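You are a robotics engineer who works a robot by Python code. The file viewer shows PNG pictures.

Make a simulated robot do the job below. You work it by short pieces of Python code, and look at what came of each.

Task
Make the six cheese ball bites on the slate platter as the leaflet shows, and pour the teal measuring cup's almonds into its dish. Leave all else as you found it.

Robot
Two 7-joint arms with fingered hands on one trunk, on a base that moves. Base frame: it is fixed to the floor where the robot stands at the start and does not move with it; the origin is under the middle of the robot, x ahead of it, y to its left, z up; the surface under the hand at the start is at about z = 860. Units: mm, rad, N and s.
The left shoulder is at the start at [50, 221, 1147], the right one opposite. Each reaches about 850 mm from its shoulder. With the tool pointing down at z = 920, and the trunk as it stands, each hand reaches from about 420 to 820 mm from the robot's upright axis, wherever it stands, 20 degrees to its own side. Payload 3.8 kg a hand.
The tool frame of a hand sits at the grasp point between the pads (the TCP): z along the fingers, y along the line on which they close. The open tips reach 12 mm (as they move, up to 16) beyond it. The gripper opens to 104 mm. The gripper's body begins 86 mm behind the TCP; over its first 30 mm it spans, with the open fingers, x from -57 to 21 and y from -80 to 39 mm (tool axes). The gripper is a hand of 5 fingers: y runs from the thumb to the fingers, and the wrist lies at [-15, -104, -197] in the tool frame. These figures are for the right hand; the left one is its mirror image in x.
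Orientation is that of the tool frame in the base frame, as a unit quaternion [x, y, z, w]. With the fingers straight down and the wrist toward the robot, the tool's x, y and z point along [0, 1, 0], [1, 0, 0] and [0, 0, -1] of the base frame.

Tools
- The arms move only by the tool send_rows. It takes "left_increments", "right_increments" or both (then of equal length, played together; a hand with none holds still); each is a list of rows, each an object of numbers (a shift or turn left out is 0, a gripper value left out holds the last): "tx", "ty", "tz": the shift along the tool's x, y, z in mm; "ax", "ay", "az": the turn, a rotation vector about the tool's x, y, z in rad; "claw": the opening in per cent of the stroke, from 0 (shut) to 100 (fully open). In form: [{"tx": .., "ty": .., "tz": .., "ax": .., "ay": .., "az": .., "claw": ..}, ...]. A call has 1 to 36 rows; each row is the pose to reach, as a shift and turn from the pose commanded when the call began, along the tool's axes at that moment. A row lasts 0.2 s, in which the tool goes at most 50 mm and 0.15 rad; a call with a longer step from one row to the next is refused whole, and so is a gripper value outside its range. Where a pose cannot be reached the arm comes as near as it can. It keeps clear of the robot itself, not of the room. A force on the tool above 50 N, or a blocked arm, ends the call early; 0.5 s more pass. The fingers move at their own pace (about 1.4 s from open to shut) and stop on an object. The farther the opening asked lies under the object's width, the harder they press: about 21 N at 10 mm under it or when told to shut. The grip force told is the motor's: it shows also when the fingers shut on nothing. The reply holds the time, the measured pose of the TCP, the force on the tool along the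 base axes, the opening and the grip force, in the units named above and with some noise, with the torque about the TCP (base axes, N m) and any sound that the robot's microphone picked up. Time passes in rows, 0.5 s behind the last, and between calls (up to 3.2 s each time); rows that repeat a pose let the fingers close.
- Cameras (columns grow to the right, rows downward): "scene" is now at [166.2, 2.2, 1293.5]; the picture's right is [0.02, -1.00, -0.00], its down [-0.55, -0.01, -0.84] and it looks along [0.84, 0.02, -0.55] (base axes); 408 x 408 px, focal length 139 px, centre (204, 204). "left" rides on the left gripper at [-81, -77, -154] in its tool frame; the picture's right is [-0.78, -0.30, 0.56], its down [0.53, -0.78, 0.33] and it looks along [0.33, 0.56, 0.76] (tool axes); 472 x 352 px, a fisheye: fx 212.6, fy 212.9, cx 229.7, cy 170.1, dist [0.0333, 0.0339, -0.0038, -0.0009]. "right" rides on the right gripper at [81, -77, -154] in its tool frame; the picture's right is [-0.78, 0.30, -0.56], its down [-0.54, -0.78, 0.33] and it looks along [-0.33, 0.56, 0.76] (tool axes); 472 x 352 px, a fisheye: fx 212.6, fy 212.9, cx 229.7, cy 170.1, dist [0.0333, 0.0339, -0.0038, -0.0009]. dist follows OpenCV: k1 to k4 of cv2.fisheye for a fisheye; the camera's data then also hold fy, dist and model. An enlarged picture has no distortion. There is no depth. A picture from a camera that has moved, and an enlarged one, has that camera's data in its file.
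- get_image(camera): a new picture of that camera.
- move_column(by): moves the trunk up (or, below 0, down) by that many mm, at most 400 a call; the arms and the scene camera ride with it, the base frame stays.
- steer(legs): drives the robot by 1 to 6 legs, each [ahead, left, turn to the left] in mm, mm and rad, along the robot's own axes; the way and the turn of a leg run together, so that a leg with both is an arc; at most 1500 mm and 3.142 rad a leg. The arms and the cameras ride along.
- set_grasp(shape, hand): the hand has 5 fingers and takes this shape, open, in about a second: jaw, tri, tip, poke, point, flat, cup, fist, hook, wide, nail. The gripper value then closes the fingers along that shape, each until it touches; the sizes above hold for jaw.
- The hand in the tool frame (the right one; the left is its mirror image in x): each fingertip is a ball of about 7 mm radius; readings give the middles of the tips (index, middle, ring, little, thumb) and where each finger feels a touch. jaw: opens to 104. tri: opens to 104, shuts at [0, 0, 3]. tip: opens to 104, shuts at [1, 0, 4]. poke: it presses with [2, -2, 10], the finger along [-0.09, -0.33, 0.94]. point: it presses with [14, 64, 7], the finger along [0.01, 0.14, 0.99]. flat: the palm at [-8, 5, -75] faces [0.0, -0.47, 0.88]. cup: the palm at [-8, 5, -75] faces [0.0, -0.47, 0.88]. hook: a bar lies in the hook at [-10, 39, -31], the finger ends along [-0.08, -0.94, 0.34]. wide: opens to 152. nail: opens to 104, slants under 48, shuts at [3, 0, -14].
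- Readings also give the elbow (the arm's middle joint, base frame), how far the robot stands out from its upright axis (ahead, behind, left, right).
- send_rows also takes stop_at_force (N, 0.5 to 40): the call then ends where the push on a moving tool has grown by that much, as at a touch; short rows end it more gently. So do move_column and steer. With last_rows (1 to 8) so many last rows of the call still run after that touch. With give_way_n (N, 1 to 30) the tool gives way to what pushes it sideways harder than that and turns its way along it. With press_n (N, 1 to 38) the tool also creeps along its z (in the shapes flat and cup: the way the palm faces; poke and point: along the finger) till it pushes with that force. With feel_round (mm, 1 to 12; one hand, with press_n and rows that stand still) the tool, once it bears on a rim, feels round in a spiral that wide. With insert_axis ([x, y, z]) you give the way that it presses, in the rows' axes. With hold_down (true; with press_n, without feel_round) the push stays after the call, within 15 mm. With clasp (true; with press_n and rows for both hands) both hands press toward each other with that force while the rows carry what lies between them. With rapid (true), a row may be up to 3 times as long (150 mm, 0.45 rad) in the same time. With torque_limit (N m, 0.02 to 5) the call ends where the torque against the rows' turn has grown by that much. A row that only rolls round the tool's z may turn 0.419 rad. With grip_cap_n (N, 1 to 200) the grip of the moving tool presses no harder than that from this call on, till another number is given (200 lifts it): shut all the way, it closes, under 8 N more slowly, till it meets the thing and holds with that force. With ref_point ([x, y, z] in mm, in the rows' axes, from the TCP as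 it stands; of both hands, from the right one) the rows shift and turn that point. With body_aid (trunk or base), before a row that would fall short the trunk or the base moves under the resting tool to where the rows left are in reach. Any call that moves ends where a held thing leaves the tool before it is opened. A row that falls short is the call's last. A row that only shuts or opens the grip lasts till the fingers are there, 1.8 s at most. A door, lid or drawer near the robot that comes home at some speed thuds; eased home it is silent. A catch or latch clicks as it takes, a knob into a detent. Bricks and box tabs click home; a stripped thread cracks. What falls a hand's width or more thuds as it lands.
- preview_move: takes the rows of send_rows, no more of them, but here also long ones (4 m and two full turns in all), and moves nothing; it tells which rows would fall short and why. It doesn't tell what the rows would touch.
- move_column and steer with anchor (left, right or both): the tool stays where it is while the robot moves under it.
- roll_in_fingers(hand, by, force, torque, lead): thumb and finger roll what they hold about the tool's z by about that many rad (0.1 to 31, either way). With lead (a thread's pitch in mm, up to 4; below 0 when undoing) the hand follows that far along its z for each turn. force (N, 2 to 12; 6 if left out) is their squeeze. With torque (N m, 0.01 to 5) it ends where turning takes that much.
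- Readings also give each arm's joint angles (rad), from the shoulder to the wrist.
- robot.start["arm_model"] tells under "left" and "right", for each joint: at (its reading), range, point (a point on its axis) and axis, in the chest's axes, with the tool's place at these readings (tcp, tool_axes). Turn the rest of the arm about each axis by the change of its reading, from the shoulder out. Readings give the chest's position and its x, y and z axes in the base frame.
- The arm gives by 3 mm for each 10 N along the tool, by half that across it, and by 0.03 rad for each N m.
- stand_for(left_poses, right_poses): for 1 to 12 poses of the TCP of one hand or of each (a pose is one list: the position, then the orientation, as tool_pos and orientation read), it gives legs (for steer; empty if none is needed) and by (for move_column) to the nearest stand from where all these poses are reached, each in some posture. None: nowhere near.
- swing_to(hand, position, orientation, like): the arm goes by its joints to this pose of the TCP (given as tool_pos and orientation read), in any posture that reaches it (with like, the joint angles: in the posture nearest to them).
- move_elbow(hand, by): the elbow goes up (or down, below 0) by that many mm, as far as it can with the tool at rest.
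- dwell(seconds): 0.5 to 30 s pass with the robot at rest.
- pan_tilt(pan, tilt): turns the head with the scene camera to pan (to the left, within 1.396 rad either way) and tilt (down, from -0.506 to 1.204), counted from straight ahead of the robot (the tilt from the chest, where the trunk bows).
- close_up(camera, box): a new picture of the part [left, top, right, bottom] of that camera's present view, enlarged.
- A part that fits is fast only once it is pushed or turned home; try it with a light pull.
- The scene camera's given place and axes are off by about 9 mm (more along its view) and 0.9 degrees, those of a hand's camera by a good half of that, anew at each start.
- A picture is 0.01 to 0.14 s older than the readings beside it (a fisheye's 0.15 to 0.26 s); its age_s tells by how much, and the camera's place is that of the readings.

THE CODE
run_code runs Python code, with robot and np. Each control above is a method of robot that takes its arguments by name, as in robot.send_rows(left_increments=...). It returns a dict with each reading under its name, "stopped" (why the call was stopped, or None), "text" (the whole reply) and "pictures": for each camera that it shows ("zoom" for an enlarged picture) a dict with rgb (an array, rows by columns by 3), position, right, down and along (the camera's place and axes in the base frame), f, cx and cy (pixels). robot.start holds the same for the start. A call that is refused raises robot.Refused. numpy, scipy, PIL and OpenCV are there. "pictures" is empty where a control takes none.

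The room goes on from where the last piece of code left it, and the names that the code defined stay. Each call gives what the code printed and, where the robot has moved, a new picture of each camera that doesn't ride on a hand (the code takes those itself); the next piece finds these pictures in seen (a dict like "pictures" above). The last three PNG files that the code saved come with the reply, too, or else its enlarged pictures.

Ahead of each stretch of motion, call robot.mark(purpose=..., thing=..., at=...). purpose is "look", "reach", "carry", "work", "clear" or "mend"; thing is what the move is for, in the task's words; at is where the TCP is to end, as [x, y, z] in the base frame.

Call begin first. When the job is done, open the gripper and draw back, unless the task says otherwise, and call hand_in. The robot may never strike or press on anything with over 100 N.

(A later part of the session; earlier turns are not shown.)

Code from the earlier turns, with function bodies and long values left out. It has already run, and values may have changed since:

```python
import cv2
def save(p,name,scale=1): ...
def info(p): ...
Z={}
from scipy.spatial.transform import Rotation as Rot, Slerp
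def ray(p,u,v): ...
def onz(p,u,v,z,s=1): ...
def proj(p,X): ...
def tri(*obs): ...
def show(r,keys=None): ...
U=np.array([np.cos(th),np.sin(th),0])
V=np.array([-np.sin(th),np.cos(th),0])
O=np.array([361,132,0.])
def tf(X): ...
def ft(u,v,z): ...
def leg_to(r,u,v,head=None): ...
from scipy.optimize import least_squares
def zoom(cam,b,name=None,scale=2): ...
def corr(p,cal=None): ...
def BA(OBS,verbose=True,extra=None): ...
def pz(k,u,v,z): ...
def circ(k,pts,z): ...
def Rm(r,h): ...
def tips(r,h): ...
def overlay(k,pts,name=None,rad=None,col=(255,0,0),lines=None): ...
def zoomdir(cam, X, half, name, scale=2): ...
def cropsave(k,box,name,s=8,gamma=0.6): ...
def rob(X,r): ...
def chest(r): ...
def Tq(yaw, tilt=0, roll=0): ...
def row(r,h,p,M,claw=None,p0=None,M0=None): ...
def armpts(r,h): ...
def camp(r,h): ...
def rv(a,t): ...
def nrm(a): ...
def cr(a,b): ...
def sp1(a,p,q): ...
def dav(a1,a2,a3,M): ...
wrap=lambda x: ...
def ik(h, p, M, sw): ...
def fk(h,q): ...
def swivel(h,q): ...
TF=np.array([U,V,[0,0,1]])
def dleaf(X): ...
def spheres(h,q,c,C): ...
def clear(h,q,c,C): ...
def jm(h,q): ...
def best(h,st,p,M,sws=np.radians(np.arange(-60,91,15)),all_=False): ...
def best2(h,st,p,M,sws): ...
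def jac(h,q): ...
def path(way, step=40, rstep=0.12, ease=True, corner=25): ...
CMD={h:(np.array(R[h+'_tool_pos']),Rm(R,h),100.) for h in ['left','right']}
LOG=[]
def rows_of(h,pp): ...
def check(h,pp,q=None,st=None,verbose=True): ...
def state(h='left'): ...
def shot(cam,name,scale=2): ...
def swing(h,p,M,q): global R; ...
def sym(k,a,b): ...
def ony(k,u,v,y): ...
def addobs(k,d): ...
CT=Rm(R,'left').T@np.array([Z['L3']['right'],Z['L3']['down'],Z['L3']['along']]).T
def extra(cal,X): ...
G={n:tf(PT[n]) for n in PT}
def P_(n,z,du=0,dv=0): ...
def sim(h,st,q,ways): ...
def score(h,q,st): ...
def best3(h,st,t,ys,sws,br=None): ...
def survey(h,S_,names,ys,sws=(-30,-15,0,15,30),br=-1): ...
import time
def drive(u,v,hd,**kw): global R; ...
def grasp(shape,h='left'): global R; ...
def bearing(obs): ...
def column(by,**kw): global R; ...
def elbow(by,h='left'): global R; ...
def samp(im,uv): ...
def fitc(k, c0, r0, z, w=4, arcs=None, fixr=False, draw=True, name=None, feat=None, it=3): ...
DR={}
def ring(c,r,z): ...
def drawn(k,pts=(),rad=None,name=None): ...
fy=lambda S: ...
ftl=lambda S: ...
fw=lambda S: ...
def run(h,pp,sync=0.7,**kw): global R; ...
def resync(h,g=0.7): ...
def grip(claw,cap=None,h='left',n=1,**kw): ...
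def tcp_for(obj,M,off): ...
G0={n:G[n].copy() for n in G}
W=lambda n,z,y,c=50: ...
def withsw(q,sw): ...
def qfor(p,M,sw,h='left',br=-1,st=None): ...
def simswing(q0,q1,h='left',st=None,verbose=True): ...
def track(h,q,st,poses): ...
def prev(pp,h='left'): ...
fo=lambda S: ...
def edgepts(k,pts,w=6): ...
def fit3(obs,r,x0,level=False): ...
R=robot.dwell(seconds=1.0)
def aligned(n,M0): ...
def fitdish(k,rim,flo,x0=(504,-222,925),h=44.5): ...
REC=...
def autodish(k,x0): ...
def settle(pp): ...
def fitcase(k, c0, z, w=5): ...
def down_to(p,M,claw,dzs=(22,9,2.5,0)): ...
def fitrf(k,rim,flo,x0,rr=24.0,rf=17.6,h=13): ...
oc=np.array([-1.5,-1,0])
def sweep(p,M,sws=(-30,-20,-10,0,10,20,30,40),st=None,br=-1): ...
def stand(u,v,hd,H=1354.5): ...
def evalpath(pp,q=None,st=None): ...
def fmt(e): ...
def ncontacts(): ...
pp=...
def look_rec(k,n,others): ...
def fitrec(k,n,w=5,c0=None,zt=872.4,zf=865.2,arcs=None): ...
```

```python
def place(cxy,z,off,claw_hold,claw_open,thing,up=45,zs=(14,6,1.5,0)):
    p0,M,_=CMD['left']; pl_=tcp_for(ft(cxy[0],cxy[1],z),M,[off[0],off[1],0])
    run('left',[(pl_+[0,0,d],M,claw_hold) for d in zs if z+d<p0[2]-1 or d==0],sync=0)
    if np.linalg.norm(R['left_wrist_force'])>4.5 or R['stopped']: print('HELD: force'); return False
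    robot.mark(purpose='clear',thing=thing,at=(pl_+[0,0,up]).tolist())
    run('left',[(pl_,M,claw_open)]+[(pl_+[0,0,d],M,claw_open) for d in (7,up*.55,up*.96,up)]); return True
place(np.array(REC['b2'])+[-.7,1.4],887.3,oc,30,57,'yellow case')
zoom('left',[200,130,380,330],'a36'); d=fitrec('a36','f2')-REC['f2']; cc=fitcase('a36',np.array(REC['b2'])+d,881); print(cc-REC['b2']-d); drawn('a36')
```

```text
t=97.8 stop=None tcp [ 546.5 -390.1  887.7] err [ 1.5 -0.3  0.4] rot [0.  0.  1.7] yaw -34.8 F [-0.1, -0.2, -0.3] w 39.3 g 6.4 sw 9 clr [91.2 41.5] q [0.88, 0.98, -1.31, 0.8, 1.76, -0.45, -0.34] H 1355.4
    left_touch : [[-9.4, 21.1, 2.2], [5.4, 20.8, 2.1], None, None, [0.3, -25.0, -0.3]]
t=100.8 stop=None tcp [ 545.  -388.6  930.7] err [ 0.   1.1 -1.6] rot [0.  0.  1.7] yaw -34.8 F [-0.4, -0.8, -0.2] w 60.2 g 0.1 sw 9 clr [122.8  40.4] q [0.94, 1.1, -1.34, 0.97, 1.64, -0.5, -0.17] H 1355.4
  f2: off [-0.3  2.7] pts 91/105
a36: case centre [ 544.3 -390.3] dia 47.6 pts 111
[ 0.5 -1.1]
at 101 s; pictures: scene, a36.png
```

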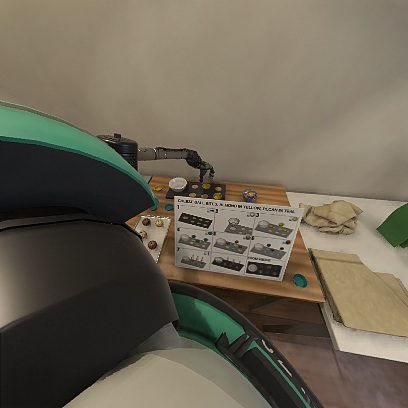

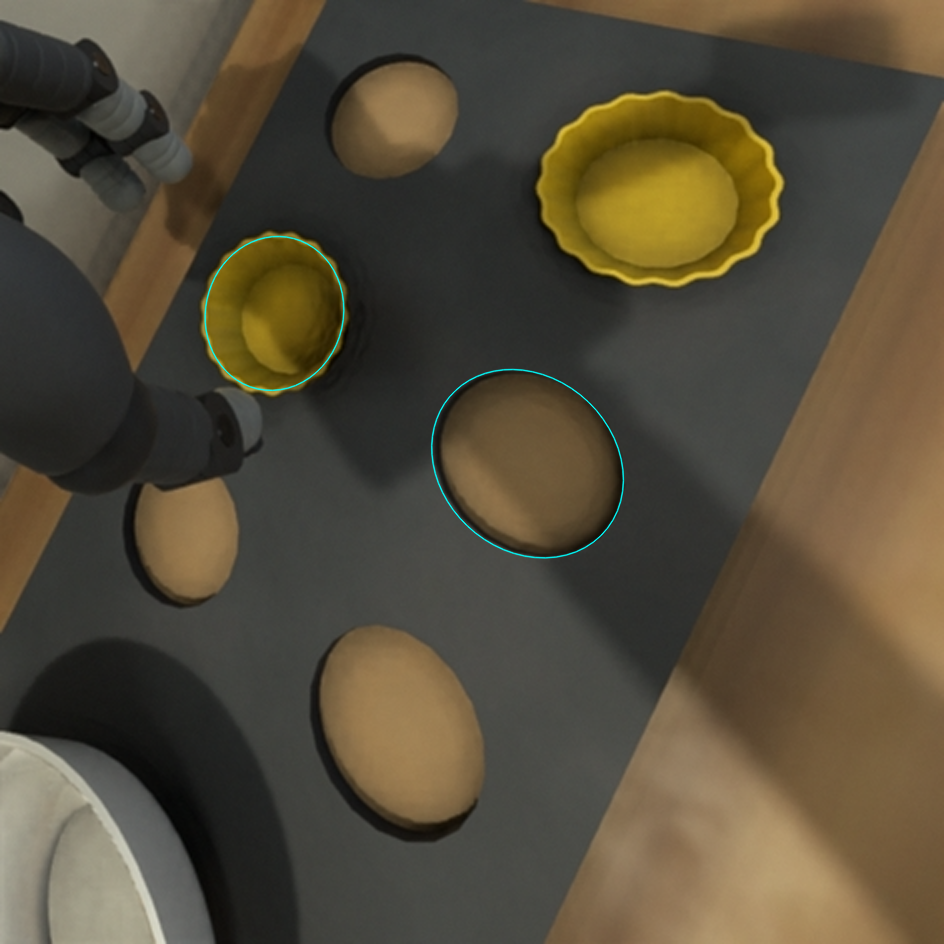

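```python
G['Y1'][:2]=[493.3,-95.1]
RW=lambda n,z,y,c=30:(ft(*REC[n],z),Tq(y),c)
def chain(q,ways,verbose=True):
    out=[]
    for nm,w in ways:
        e=evalpath(path(w),q); q=e['q']; out.append(e)
        if verbose: print('  ',nm,fmt(e))
    return out
q0=np.array(R['left_joint angles'])
for sw in (9,-10,-25):
    print('start swivel',sw)
    chain(withsw(q0,sw),[('Y1',[CMD['left'],(ft(510,-330,965),Tq(-28),62),W('Y1',955,-5),W('Y1',876,-5)]),('f1',[W('Y1',876,-5),W('Y1',960,-5),RW('f1',960,-45),RW('f1',887,-45)]),
      ('T2',[RW('f1',887,-45),RW('f1',950,-45),W('T2',950,-50),W('T2',876,-50)]),('b1',[W('T2',876,-50),W('T2',960,-50),RW('b1',960,-20),RW('b1',887,-20)]),
      ('T1',[RW('b1',887,-20),RW('b1',960,-20),W('T1',960,-45),W('T1',876,-45)]),('f2',[W('T1',876,-45),W('T1',960,-45),RW('f2',960,-45),RW('f2',887,-45)])])
```

```text
start swivel 9
   Y1 leaf 137 wall 49 jm 0.20 dq 0.30 sw 45 n 12 j4 0.90 q [0.58, 1.4, -1.48, 0.9, 2.66, -0.19, -0.66]
   f1 leaf 104 wall 104 jm 0.34 dq 0.32 sw 26 n 12 j4 0.98 q [0.8, 1.33, -1.47, 1.2, 2.22, -0.32, -0.78]
   T2 leaf 80 wall 115 jm 0.01 dq 0.38 sw 39 n 9 j4 1.27 q [1.68, 1.74, -2.56, 1.5, 2.85, -0.29, -1.59]
   b1 leaf 86 wall 46 jm 0.16 dq 0.36 sw 22 n 11 j4 0.92 q [0.94, 1.13, -1.54, 0.92, 1.59, -0.33, 0.15]
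   T1 leaf 116 wall 46 jm 0.01 dq 0.35 sw 39 n 13 j4 1.00 q [1.71, 1.89, -2.56, 1.38, 2.85, -0.43, -1.66]
   f2 leaf 73 wall 115 jm 0.06 dq 0.26 sw 19 n 13 j4 1.23 q [0.86, 1.22, -1.46, 1.23, 1.72, -0.32, -0.27]
start swivel -10
   Y1 leaf 117 wall 49 jm 0.61 dq 0.20 sw 36 n 12 j4 0.90 q [0.19, 1.37, -0.95, 0.9, 2.26, -0.23, -0.41]
   f1 leaf 104 wall 104 jm 0.63 dq 0.12 sw 13 n 12 j4 0.98 q [0.34, 1.27, -0.85, 1.2, 1.89, -0.42, -0.63]
   T2 leaf 80 wall 115 jm 0.01 dq 0.44 sw 39 n 9 j4 1.27 q [1.68, 1.74, -2.56, 1.5, 2.85, -0.29, -1.59]
   b1 leaf 86 wall 46 jm 0.16 dq 0.36 sw 22 n 11 j4 0.92 q [0.94, 1.13, -1.54, 0.92, 1.59, -0.33, 0.15]
   T1 leaf 116 wall 46 jm 0.01 dq 0.35 sw 39 n 13 j4 1.00 q [1.71, 1.89, -2.56, 1.38, 2.85, -0.43, -1.66]
   f2 leaf 73 wall 115 jm 0.06 dq 0.26 sw 19 n 13 j4 1.23 q [0.86, 1.22, -1.46, 1.23, 1.72, -0.32, -0.27]
start swivel -25
   Y1 leaf 95 wall 49 jm 0.61 dq 0.31 sw 25 n 12 j4 0.90 q [-0.07, 1.31, -0.53, 0.9, 1.93, -0.3, -0.25]
   f1 leaf 104 wall 104 jm 0.43 dq 0.26 sw -4 n 12 j4 0.98 q [0.06, 1.12, -0.34, 1.2, 1.58, -0.58, -0.57]
   T2 leaf 80 wall 115 jm 0.11 dq 0.53 sw 4 n 9 j4 1.27 q [-0.85, 1.01, 0.43, 1.49, 1.8, -0.59, -0.97]
   b1 leaf 86 wall 58 jm 0.01 dq 1.27 sw 73 n 11 j4 1.24 q [-1.14, 2.22, -0.07, 1.25, 1.65, 0.1, 0.86]
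   T1 leaf 116 wall 43 jm 0.01 dq 0.90 sw 68 n 13 j4 1.21 q [0.09, 1.68, -1.35, 1.36, 0.74, 0.5, 0.8]
   f2 leaf 73 wall 115 jm 0.01 dq 0.73 sw 68 n 13 j4 1.40 q [-1.14, 2.23, 0.0, 1.43, 1.56, 0.21, 0.58]
at 101 s; pictures: none, as the robot has not moved
```

```python
def fingers(claw):
    g=claw*.52+7
    L_=[[0,-g,3,8.5],[0,-(.65*g+21),-17,10],[0,-(.3*g+36),-45,13],[0,-42,-68,21],[27,25,-52,10],[27,2,-48,9],[42,20,-58,10],[40,0,-55,9]]
    for x in (-8,8.5): L_+=[[x,g,4,8],[x,.7*g+16,-13,9],[x,.3*g+32,-38,10]]
    return np.array(L_,float)
OBJ={'dish':(504.6,-222.8,53,921),'mcup':(490,-648,42,902),'h1':(385,-644,11,901),'h2':(410,-645,11,901),'h3':(435,-646,13,901),'cf3':(*REC['f3'],25.5,881),'cb2':(*REC['b2'],25.5,881)}
for n in ['Y1','T1','T2','T3']: OBJ[n]=(*G[n][:2],25.5,874)
for n in ['A1','A2','A3','P1','P2','P3']: OBJ[n]=(*G[n][:2],19,897)
for i in range(1,7): OBJ['s%d'%i]=(*G['s%d'%i][:2],3.5,940)
def objclear(pp,skip=(),held=None,objs=None,fm=None):
    objs=objs or OBJ; nm=[n for n in objs if n not in skip]; A_=np.array([objs[n] for n in nm],float); best_=(1e9,None,0)
    for i,(p,M,c) in enumerate(pp):
        F=(fm or fingers)(c)
        if held is not None: F=np.r_[F,held]
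        X=(p+F[:,:3]@M.T-O)@TF.T; dr=np.linalg.norm(X[:,None,:2]-A_[None,:,:2],axis=2)-A_[:,2]; dz=X[:,None,2]-A_[:,3]
        d=np.where((dr>0)|(dz>0),np.hypot(np.maximum(dr,0),np.maximum(dz,0)),np.maximum(dr,dz))-F[:,3:4]; j=np.unravel_index(d.argmin(),d.shape)
        if d[j]<best_[0]: best_=(round(d[j],1),nm[j[1]],i,int(j[0]))
    return best_
def hop(a,b,zc,step=40,zend=None):
    # a,b: (p,M,claw); up, across at height zc, down
    pa,Ma,ca=a; pb,Mb,cb=b; sl=Slerp([0,1],Rot.from_matrix([Ma,Mb])); d=pb-pa; L2=np.linalg.norm(d[:2]); f=min(.3,30/max(L2,1)); way=[a]
    if pa[2]<zc-25: way.append((np.array([*pa[:2],max(pa[2]+20,zc-22)]),Ma,ca))
    way+=[(np.array([*(pa+d*f)[:2],max(zc,0)]),sl(f*.7).as_matrix(),cb),(np.array([*(pa+d*(1-f))[:2],zc]),sl(1-f*.5).as_matrix(),cb)]
    if pb[2]<zc-25: way.append((np.array([*pb[:2],max(pb[2]+15,zc-22)]),Mb,cb))
    return path(way+[b],step=step,corner=16)
def score_e(e): return min(e['jm']*200,e['leaf']+10,e['wall']+25,(e['j4']-.35)*200,70)-25*max(0,e['dq']-.3)
def beam(q,start,legs,width=5,elb=(0,),verbose=True):
    # legs: (name, position, claw, zc, yaws, skip)
    states=[(70,0,q,start,[])]
    for nm,pos,claw,zc,yaws,skip in legs:
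        new=[]
        okY=[y for y in yaws if objclear([(pos,Tq(y),claw)],skip)[0]>4] or yaws
        for s,cost,q,a,hist in states:
            for y in okY:
                b=(pos,Tq(y),claw); pp=hop(a,b,zc); e=evalpath(pp,q); new.append((min(s,score_e(e)),cost+e['n']*.3-score_e(e)*.05,e['q'],b,hist+[(nm,y,e)]))
        new.sort(key=lambda x:-x[0]+x[1]); states=new[:width]
    if verbose:
        for nm,y,e in states[0][4]: print('  ',nm,y,fmt(e))
    return states[0]
ys=lambda a,b,s=20:list(range(a,b+1,s))
RP=lambda n,z:ft(*REC[n],z)
t0=time.time()
LEGS=[('Y1',P_('Y1',876),62,962,ys(-20,40),['Y1']),('f1',RP('f1',887),45,962,ys(-80,20),[]),('T2',P_('T2',876),62,935,ys(-100,40),['T2']),('b1',RP('b1',887),45,962,ys(-40,20),[]),('T1',P_('T1',876),62,962,ys(-100,40),['T1']),('f2',RP('f2',887),45,962,ys(-80,20),[])]
b=beam(q0,CMD['left'],LEGS); print(time.time()-t0)
```

```text
Y1 0 leaf 134 wall 40 jm 0.65 dq 0.22 sw 45 n 12 j4 0.94 q [0.6, 1.41, -1.5, 0.94, 2.21, -0.14, -0.14]
   f1 -20 leaf 105 wall 106 jm 0.82 dq 0.25 sw 25 n 11 j4 1.02 q [0.81, 1.36, -1.5, 1.38, 0.86, -0.33, 0.93]
   T2 20 leaf 55 wall 124 jm 0.60 dq 0.22 sw 40 n 10 j4 1.44 q [0.71, 1.61, -1.66, 1.82, 0.29, -0.77, 2.15]
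   b1 0 leaf 59 wall 55 jm 0.55 dq 0.18 sw 16 n 11 j4 1.02 q [0.86, 1.12, -1.4, 1.02, 0.91, -0.53, 1.03]
   T1 20 leaf 94 wall 55 jm 0.60 dq 0.17 sw 52 n 12 j4 1.09 q [0.81, 1.73, -1.88, 1.75, 0.14, -0.57, 2.25]
   f2 -20 leaf 68 wall 122 jm 0.57 dq 0.17 sw 15 n 13 j4 1.38 q [0.79, 1.22, -1.38, 1.38, 0.74, -0.49, 1.01]
13.492250442504883
at 101 s; pictures: none, as the robot has not moved
```

```python
def go(b,zc,skip=(),held=None,step=40,need=(25,15,.2,3),force=False):
    pp=settle(hop(CMD['left'],b,zc,step)); e=evalpath(pp); oc_=objclear(pp,skip,held); print('plan',fmt(e),'obj',oc_)
    if not force and (e['leaf']<need[0] or e['wall']<need[1] or e['jm']<need[2] or oc_[0]<need[3]): print('NOT RUN'); return False
    run('left',pp); return not R['stopped']
def see_case(n,k,z=874):
    zoomdir('left',P_(n,z),55,k); DR[k]=[]; c=fitcase(k,G[n],z); drawn(k,tips(R,'left')[[0,1,4]],7); return c
robot.mark(purpose='reach',thing='yellow case',at=P_('Y1',876).tolist())
if go((P_('Y1',920),Tq(5),62),962,['Y1']): c=see_case('Y1','a37')
```

```text
plan leaf 135 wall 40 jm 0.94 dq 0.15 sw 41 n 11 j4 1.03 q [0.74, 1.55, -1.56, 1.13, 1.48, -0.22, 0.63] obj (np.float64(29.0), 'dish', 4, 11)
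t=103.6 stop=None tcp [492.1 -95.2 921.3] err [-1.2 -0.1  1.3] rot [0.4 4.5 1.5] yaw 5.1 F [0.2, 0.5, 0.6] w 65.0 g 0.0 sw 41 clr [219.8 107.2] q [0.68, 1.56, -1.5, 1.15, 1.47, -0.22, 0.64] H 1355.4
a37: case centre [493.5 -92.5] dia 47.9 pts 90
at 104 s; pictures: scene, a37.png
```

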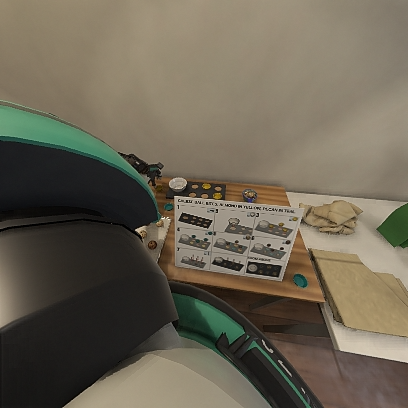

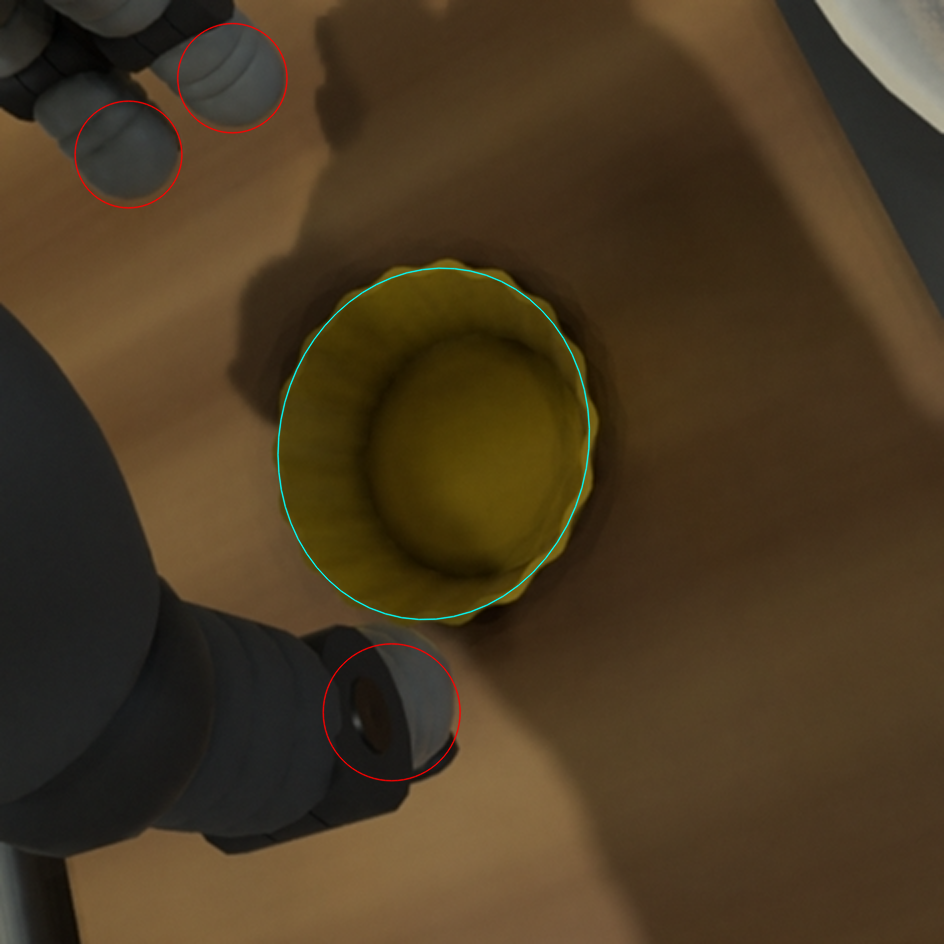

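```python
HC=np.array([[x,y,12,8] for x,y in [(13,0),(-13,0),(0,13),(0,-13),(9,9),(-9,9),(9,-9),(-9,-9)]]+[[20*np.cos(a),20*np.sin(a),5,6] for a in np.arange(8)*np.pi/4],float)
def pick(cxy,z,claw_open,claw_shut,off=(0,0),**kw):
    p0,M,_=CMD['left']; pg=tcp_for(ft(cxy[0],cxy[1],z),M,[off[0],off[1],0]); h=p0[2]-z
    pp=[(pg+[0,0,d],M,claw_open) for d in (55,28,11,3,0) if d<h-8 or d==0]+[(pg,M,claw_shut)]; e=evalpath(pp); print('pick',fmt(e))
    if e['leaf']<12 or e['jm']<.12: print('NOT RUN'); return False
    run('left',pp,**kw); print('   tips',R['left_fingertips'][0],R['left_fingertips'][1],R['left_fingertips'][4]); return ncontacts()>=2 and not R['stopped']
def see_rec(k,n,others):
    zoom('left',[200,130,380,330],k); DR[k]=[]; ds=[fitrec(k,o)-REC[o] for o in others]; c=fitrec(k,n,w=3,c0=REC[n]+(np.mean(ds,0) if ds else 0)) ; drawn(k); return c
def carry_case(n,y,zc,thing,skip,z=910):
    robot.mark(purpose='carry',thing=thing,at=RP(n,887).tolist()); M=Tq(y); return go((tcp_for(RP(n,z)+[-.3,1.5,0],M,oc),M,30),zc,skip,HC,step=38)
if pick(c,876,62,30):
    OBJ.pop('Y1')
    if carry_case('f1',-20,965,'yellow case',[]): c=see_rec('a38','f1',['f2'])
```

```text
pick leaf 216 wall 105 jm 0.93 dq 0.08 sw 44 n 5 j4 0.97 q [0.62, 1.42, -1.52, 0.97, 1.69, -0.15, 0.44]
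t=106.0 stop=None tcp [493.7 -94.  876.9] err [ 0.2 -1.5  0.9] rot [0.2 2.3 0.8] yaw 5.1 F [0.2, -0.6, 0.1] w 38.3 g 5.1 sw 44 clr [216.9 105.2] q [0.61, 1.42, -1.51, 0.98, 1.66, -0.15, 0.47] H 1355.4
    left_touch : [[-9.0, 21.5, 2.2], [7.9, 21.6, 2.3], None, None, [0.3, -24.0, -0.9]]
   tips [-8.8, 25.2, 3.8] [9.1, 24.8, 3.9] [0.6, -28.7, 3.3]
plan leaf 110 wall 105 jm 0.91 dq 0.12 sw 23 n 12 j4 1.05 q [0.75, 1.41, -1.38, 1.44, 0.93, -0.38, 0.84] obj (np.float64(20.4), 'dish', 9, 22)
t=108.7 stop=None tcp [ 470.1 -315.1  908.6] err [ 0.8  0.6 -1.4] rot [-7.1 -1.5 -0.5] yaw -20.0 F [-0.6, 0.2, 0.1] w 38.8 g 6.4 sw 22 clr [109.2 122. ] q [0.69, 1.41, -1.32, 1.44, 0.93, -0.38, 0.84] H 1355.4
    left_touch : [[-9.4, 20.8, 1.7], [6.4, 20.2, 1.2], None, None, [0.0, -25.7, -1.2]]
  f2: off [0.1 2.7] pts 72/77
  f1: off [0.2 2.4] pts 47/54
at 109 s; pictures: scene, a38.png
```

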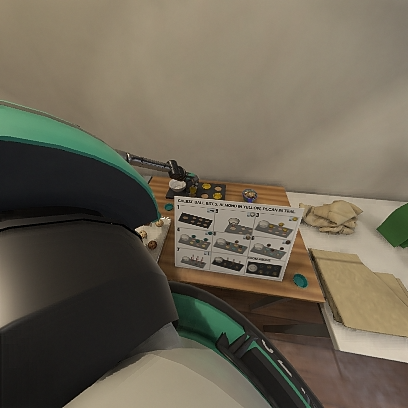

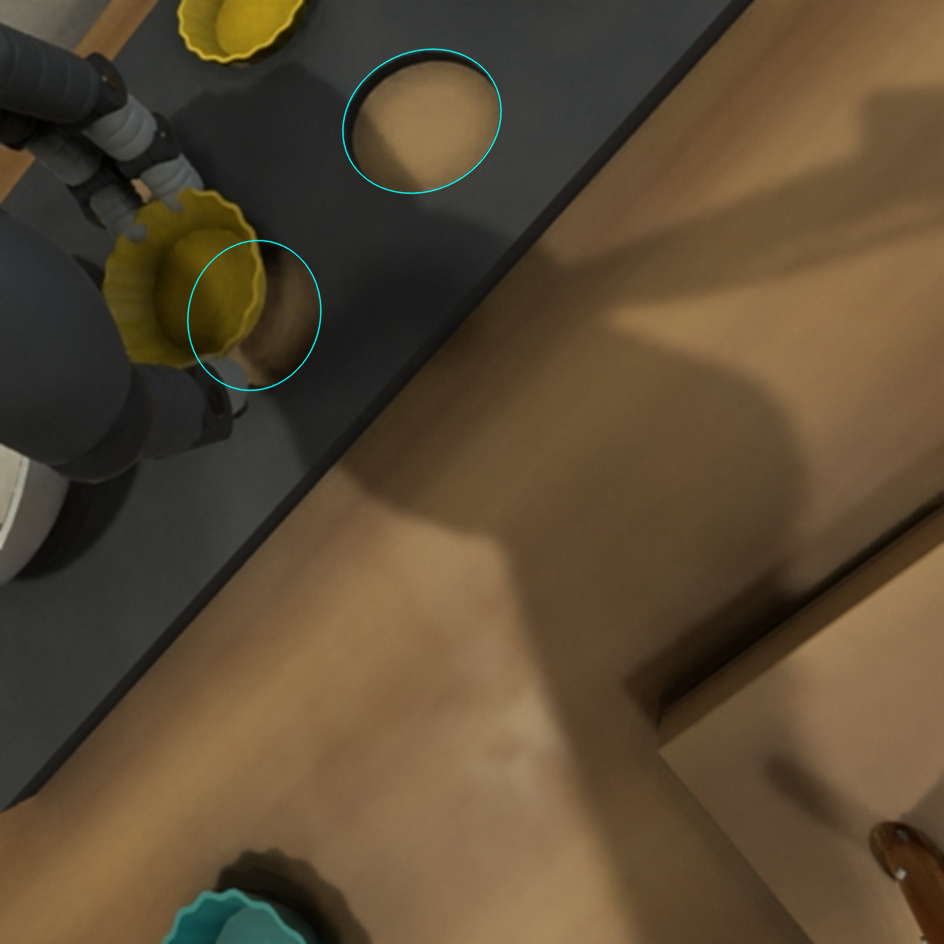

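```python
def setdown(cxy,z,off,zs=(14,6,1.5,0),fmax=4.5):
    p0,M,cl=CMD['left']; pl_=tcp_for(ft(cxy[0],cxy[1],z),M,[off[0],off[1],0])
    run('left',[(pl_+[0,0,d],M,cl) for d in zs if z+d<p0[2]-1 or d==0],sync=0)
    ok=np.linalg.norm(R['left_wrist_force'])<fmax and not R['stopped']
    if not ok: print('HELD: force')
    return ok
def letgo(claw,thing,up=10):
    p0,M,_=CMD['left']; robot.mark(purpose='clear',thing=thing,at=(p0+[0,0,up]).tolist()); run('left',[(p0,M,claw),(p0+[0,0,up],M,claw)],sync=0)
def go(b,zc,skip=(),held=None,step=40,need=(25,15,.2,3),force=False,release=None):
    a=CMD['left']; pre=[]
    if release is not None: pre=[(a[0],a[1],release),(a[0]+[0,0,8],a[1],release)]; a=pre[-1]
    pp=pre+settle(hop(a,b,zc,step)); e=evalpath(pp); oc_=objclear(pp[len(pre)+(1 if pre else 0):],skip,held); print('plan',fmt(e),'obj',oc_)
    if not force and (e['leaf']<need[0] or e['wall']<need[1] or e['jm']<need[2] or oc_[0]<need[3]): print('NOT RUN'); return False
    run('left',pp); return not R['stopped']
if setdown(c,887.3,oc):
    robot.mark(purpose='reach',thing='teal case',at=P_('T2',876).tolist())
    if go((P_('T2',918,0,2),Tq(15),62),955,['T2'],release=57):
        OBJ['cf1']=(*REC['f1'],25.5,881); c=see_case('T2','a39')
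```

```text
t=109.8 stop=None tcp [ 468.3 -313.7  888.7] err [-1.   1.1  1.4] rot [ 0.7 -2.1 -0.2] yaw -20.0 F [-0.1, -1.1, 0.1] w 38.8 g 6.2 sw 23 clr [105.6 123.6] q [0.66, 1.36, -1.32, 1.39, 0.88, -0.34, 0.87] H 1355.4
    left_touch : [[-8.5, 20.9, 2.3], [6.7, 20.0, 2.0], None, None, [-0.2, -24.9, -1.2]]
plan leaf 55 wall 121 jm 0.56 dq 0.24 sw 40 n 12 j4 1.37 q [0.64, 1.75, -1.54, 1.92, 0.32, -0.72, 2.03] obj (np.float64(22.9), 'dish', 2, 11)
t=113.5 stop=None tcp [ 353.8 -204.2  918.4] err [-0.2  1.1  0.4] rot [ 2.7 -3.6 -0. ] yaw 15.0 F [-0.8, 1.0, -0.4] w 65.0 g 0.1 sw 40 clr [ 52.5 246.8] q [0.68, 1.75, -1.59, 1.94, 0.31, -0.72, 2.03] H 1354.9
a39: case centre [ 354.6 -205.5] dia 47.8 pts 78
at 114 s; pictures: scene, a39.png
```

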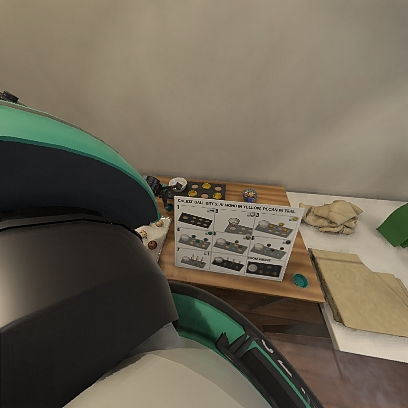

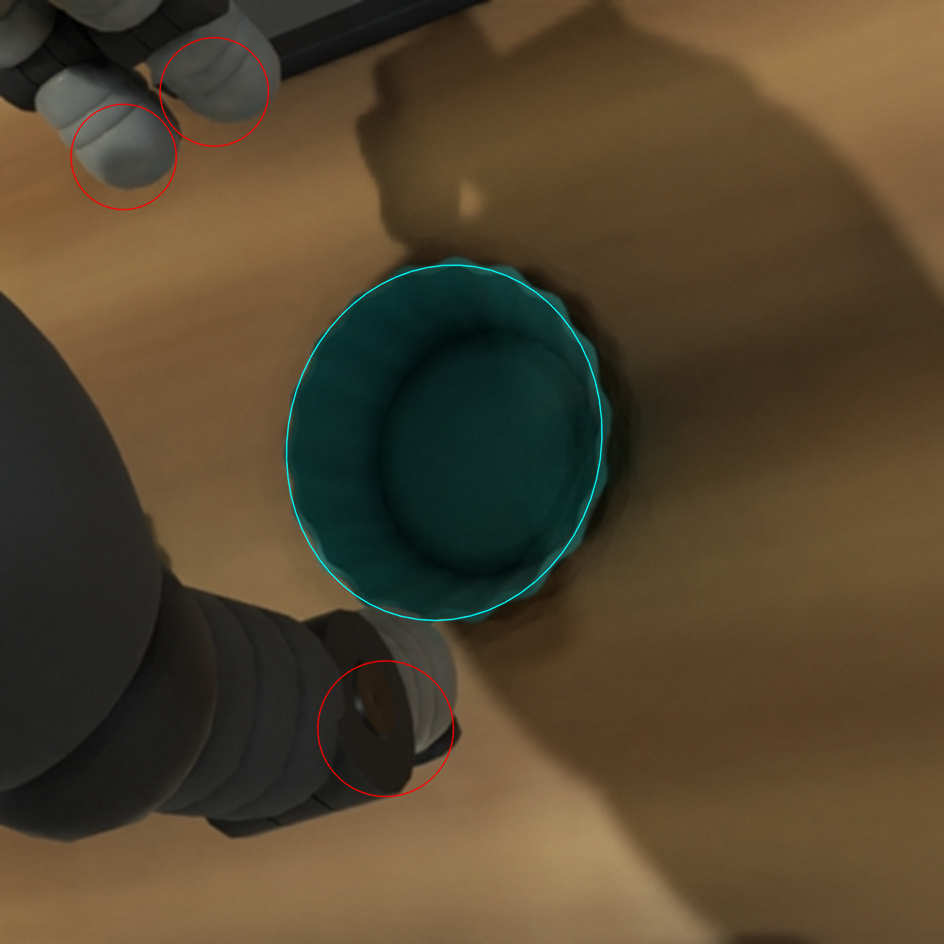

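```python
if pick(c+[-.5,0],876,62,30):
    OBJ.pop('T2')
    if carry_case('b1',-5,965,'teal case',[]): c=see_rec('a40','b1',['f2']); print(fitcase('a40',REC['f1']+c-REC['b1'],881)-REC['f1']-(c-REC['b1'])); drawn('a40')
```

```text
pick leaf 49 wall 245 jm 0.62 dq 0.05 sw 42 n 5 j4 1.81 q [0.66, 1.63, -1.64, 1.81, 0.22, -0.7, 2.13]
t=115.9 stop=None tcp [ 354.1 -206.6  875.9] err [ 0.  -1.1 -0.1] rot [ 2.2 -4.5 -2.7] yaw 14.8 F [0.2, 0.6, -0.4] w 41.0 g 6.1 sw 42 clr [ 47.4 246.2] q [0.65, 1.64, -1.63, 1.82, 0.21, -0.71, 2.14] H 1354.9
    left_touch : [[-7.3, 21.1, 1.6], [8.0, 21.7, 1.8], None, None, [1.0, -24.0, -0.5]]
   tips [-10.1, 25.7, 4.0] [8.8, 26.5, 4.1] [0.2, -29.3, 1.7]
plan leaf 51 wall 52 jm 0.54 dq 0.20 sw 13 n 12 j4 1.08 q [0.82, 1.18, -1.3, 1.08, 0.99, -0.53, 0.84] obj (np.float64(22.5), 'dish', 11, 29)
t=118.8 stop=None tcp [ 544.6 -315.1  910.8] err [-0.4 -0.3  0.8] rot [ 0.8  4.4 -3.9] yaw -5.2 F [0.5, -0.8, -0.4] w 41.5 g 5.3 sw 13 clr [128.5  52.5] q [0.83, 1.18, -1.31, 1.08, 1.0, -0.53, 0.84] H 1356.5
    left_touch : [[-6.8, 21.3, 1.3], [7.9, 20.8, 2.8], None, None, [1.0, -24.4, -1.1]]
  f2: off [1.1 2.9] pts 86/87
  b1: off [1.2 3.1] pts 45/57
a40: case centre [ 469.7 -315.2] dia 47.9 pts 117
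[ 0.9 -0. ]
at 119 s; pictures: scene, a40.png
```

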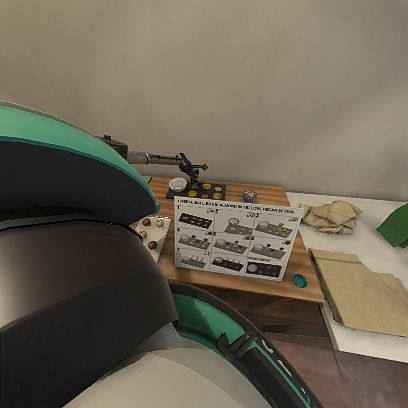

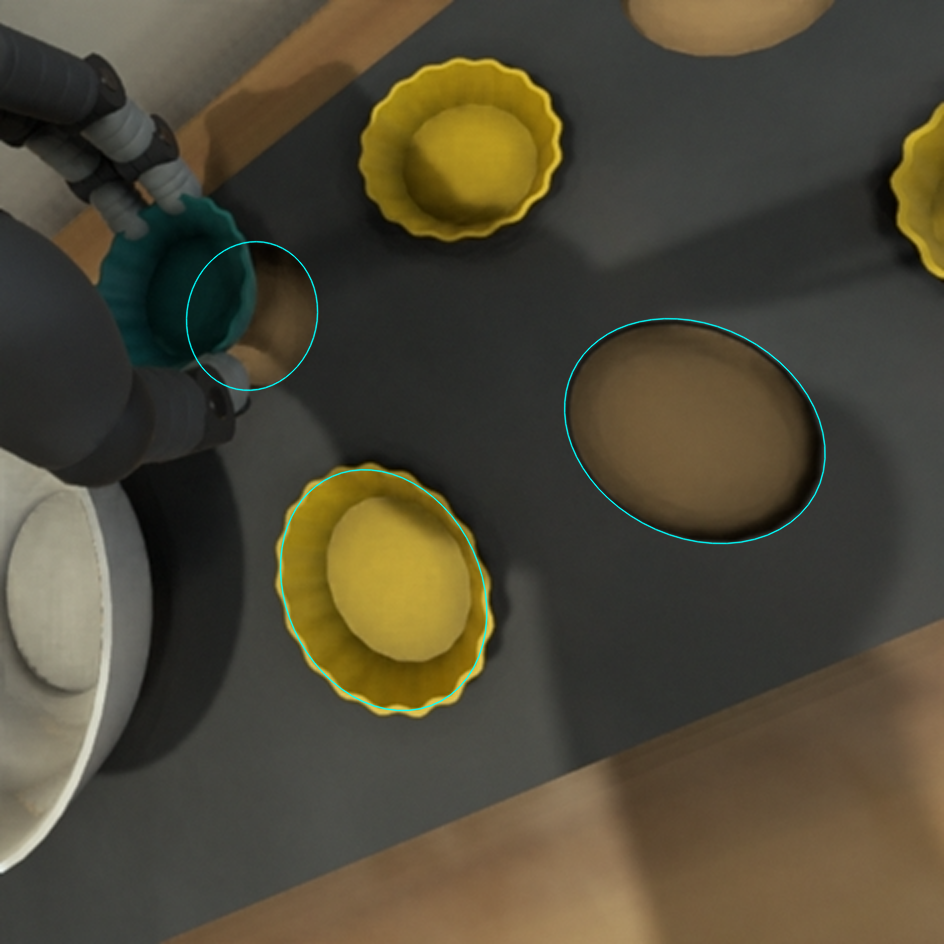

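```python
if setdown(c,887.5,(-.4,-1)):
    robot.mark(purpose='reach',thing='teal case',at=P_('T1',876).tolist())
    if go((P_('T1',918,0,2),Tq(15),62),962,['T1'],release=55):
        OBJ['cb1']=(*REC['b1'],25.5,881); c=see_case('T1','a41')
```

```text
t=120.0 stop=None tcp [ 546.6 -312.1  887. ] err [ 0.6  2.2 -0.5] rot [ 0.4  2.2 -2. ] yaw -5.2 F [0.3, 0.3, 0.5] w 39.6 g 5.6 sw 14 clr [118.6  51.1] q [0.81, 1.12, -1.32, 0.98, 1.01, -0.48, 0.81] H 1356.5
    left_touch : [[-8.0, 20.2, 2.5], [7.9, 21.4, 2.7], None, None, [1.3, -22.7, -0.1]]
plan leaf 98 wall 52 jm 0.61 dq 0.17 sw 49 n 14 j4 0.99 q [0.78, 1.87, -1.79, 1.85, 0.18, -0.5, 2.1] obj (np.float64(28.4), 'dish', 0, 0)
t=124.2 stop=None tcp [ 344.2 -117.7  917.9] err [ 2.2  2.5 -0.1] rot [ 1.8 -0.9 -0. ] yaw 15.0 F [-0.4, -0.7, -0.1] w 61.5 g 0.0 sw 49 clr [ 99.5 255.8] q [0.79, 1.87, -1.81, 1.84, 0.18, -0.5, 2.1] H 1355.1
a41: case centre [ 341.9 -119.8] dia 47.7 pts 99
at 124 s; pictures: scene, a41.png
```

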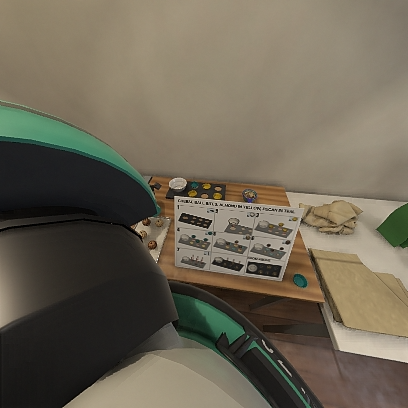

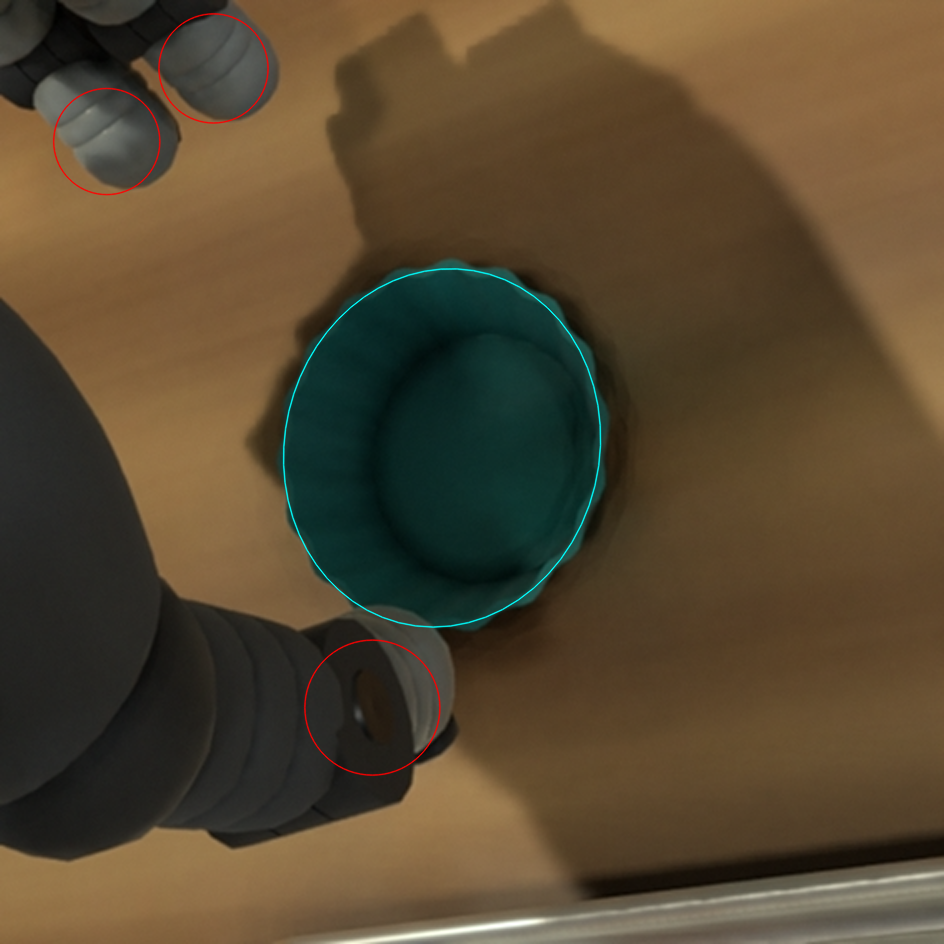

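```python
np.set_printoptions(precision=2)
ms=[];rs=[]
for k in ['a8','a9','a10','a11','a12','a17','a18','a19','a20','a21','a22','a23','a24','a25','a26','a28','a29','a30','a32','a34','a35','a36','a37','a38','a39','a40','a41']:
    p=Z[k]; best_=None
    for h,q0_,pp,r in LOG:
        Mr=Rm(r,'left'); cp=Mr.T@(np.array(p['position'])-r['left_tool_pos']); d=np.linalg.norm(cp-[-81,-77,-154]); Ck=Mr.T@np.array([p['right'],p['down'],p['along']]).T; d+=np.linalg.norm(Ck-CT)*200
        if best_ is None or d<best_[0]: best_=(d,cp,Ck,r,pp)
    d,cp,Ck,r,pp=best_
    if d<6:
        ms.append(cp); rs.append(Rot.from_matrix(Ck).as_rotvec()); c_,C_=chest(r); pf,Mf,_,_=fk('left',r['left_joint angles']); cf=(C_@Mf).T@(np.array(p['position'])-c_-C_@pf)
        print(k,cp,'via joints',cf)
ms=np.array(ms);rs=np.array(rs); print(ms.mean(0),ms.std(0),rs.std(0)*1e3); CP=ms.mean(0); CT=Rot.from_rotvec(rs).mean().as_matrix()
a=[robot.get_image(camera='left')['pictures']['left'] for _ in range(3)]; print([x['position'] for x in a]); np.set_printoptions(precision=1)
```

```text
a8 [ -81.52  -79.74 -152.72] via joints [ -81.79  -79.07 -153.25]
a9 [ -80.18  -78.96 -153.91] via joints [ -79.47  -79.96 -153.86]
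a10 [ -82.57  -78.32 -154.19] via joints [ -80.74  -78.81 -153.6 ]
a11 [ -81.16  -77.43 -153.57] via joints [ -80.11  -78.35 -152.83]
a12 [ -81.63  -77.75 -151.81] via joints [ -81.56  -76.54 -152.44]
a17 [ -79.66  -74.98 -152.07] via joints [ -80.53  -74.46 -153.07]
a18 [ -79.4   -77.5  -152.19] via joints [ -80.74  -77.35 -151.75]
a19 [ -81.15  -77.91 -153.55] via joints [ -80.05  -78.04 -153.99]
a20 [ -79.87  -75.8  -153.56] via joints [ -80.74  -76.49 -153.22]
a21 [ -80.5   -78.69 -153.06] via joints [ -81.35  -77.83 -153.01]
a22 [ -80.64  -75.89 -154.62] via joints [ -78.89  -75.34 -153.47]
a23 [ -79.81  -77.23 -153.43] via joints [ -78.07  -76.68 -152.29]
a24 [ -78.67  -77.63 -153.34] via joints [ -79.73  -76.33 -152.9 ]
a25 [ -79.19  -75.91 -154.  ] via joints [ -80.14  -75.51 -153.28]
a26 [ -80.21  -74.93 -153.83] via joints [ -80.24  -74.94 -154.18]
a28 [ -80.76  -78.33 -152.62] via joints [ -81.08  -79.3  -152.35]
a29 [ -81.75  -79.33 -150.72] via joints [ -82.09  -77.59 -151.34]
a30 [ -79.97  -78.8  -152.8 ] via joints [ -80.18  -77.7  -153.36]
a32 [ -79.36  -77.51 -154.61] via joints [ -81.3   -78.56 -153.39]
a34 [ -80.83  -75.9  -153.7 ] via joints [ -81.41  -77.31 -153.28]
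a35 [ -79.88  -76.96 -153.2 ] via joints [ -79.16  -76.33 -153.62]
a36 [ -78.76  -76.62 -154.  ] via joints [ -78.63  -75.87 -153.11]
a37 [ -78.73  -76.93 -152.39] via joints [ -79.76  -76.07 -151.79]
a38 [ -79.49  -76.73 -153.34] via joints [ -78.11  -74.98 -152.07]
a39 [ -81.02  -76.47 -153.05] via joints [ -80.95  -74.23 -152.52]
a40 [ -79.3   -75.27 -152.76] via joints [ -80.75  -75.32 -153.26]
a41 [ -81.56  -78.   -151.91] via joints [ -80.84  -76.82 -153.27]
[ -80.28  -77.24 -153.15] [1.02 1.29 0.89] [1.9  1.99 1.53]
[array([ 709.2,   33.4, 1069.6]), array([ 709.2,   33.4, 1069.6]), array([ 709.2,   33.4, 1069.6])]
at 124 s; pictures: none, as the robot has not moved
```

```python
def belief(k):
    p,M,_=CMD['left']; Z[k]['position_read']=Z[k]['position']; Z[k]['position']=p+M@CP; Z[k]['right'],Z[k]['down'],Z[k]['along']=(M@CT).T
_z1=zoom
def zoom(cam,b,name=None,scale=2):
    p=_z1(cam,b,name,scale)
    if cam=='left' and name and np.linalg.norm(R['left_wrist_force'])<3: belief(name)
    return p
_run=run
def run(h,pp,sync=0.35,**kw): return _run(h,pp,sync=sync,**kw)
def tipsb(): return (CMD['left'][0]+np.array(R['left_fingertips'])@CMD['left'][1].T)[[0,1,4]]
c=see_case('T1','a41')
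if pick(c,876,62,30):
    OBJ.pop('T1')
    if carry_case('f2',-25,965,'teal case',[]): c=see_rec('a42','f2',['b3'])
```

```text
a41: case centre [ 342.  -118.9] dia 47.9 pts 99
pick leaf 96 wall 257 jm 0.65 dq 0.07 sw 53 n 5 j4 1.73 q [0.83, 1.75, -1.92, 1.73, 0.04, -0.5, 2.27]
t=126.4 stop=None tcp [ 341.1 -119.4  876.7] err [-1.  -0.5  0.7] rot [ 0.9 -0.5 -0. ] yaw 15.0 F [-0.2, 0.4, -0.1] w 41.4 g 5.7 sw 53 clr [ 94.3 256.9] q [0.82, 1.75, -1.91, 1.74, 0.04, -0.51, 2.27] H 1355.1
    left_touch : [[-7.0, 22.7, -0.1], [8.1, 24.2, 1.0], None, None, [0.9, -21.7, -1.2]]
   tips [-8.9, 27.1, 3.5] [8.1, 29.0, 4.2] [0.2, -26.5, 3.5]
plan leaf 74 wall 118 jm 0.57 dq 0.20 sw 13 n 14 j4 1.43 q [0.72, 1.27, -1.25, 1.43, 0.89, -0.49, 0.78] obj (np.float64(27.2), 'cb2', 13, 11)
t=129.5 stop=None tcp [ 469.4 -390.1  909.2] err [-0.3 -0.3 -0.8] rot [-0.1 -2.8  0.5] yaw -25.0 F [0.6, -0.1, -0.4] w 40.3 g 6.1 sw 14 clr [ 91.  119.6] q [0.76, 1.28, -1.3, 1.43, 0.88, -0.48, 0.8] H 1355.7
    left_touch : [[-7.4, 21.8, 1.1], [7.8, 23.5, 1.1], None, None, [0.7, -22.5, -1.5]]
  b3: off [-1.1  2.8] pts 22/25
  f2: off [-0.7  2.7] pts 48/55
at 130 s; pictures: scene, a41.png, a42.png
```

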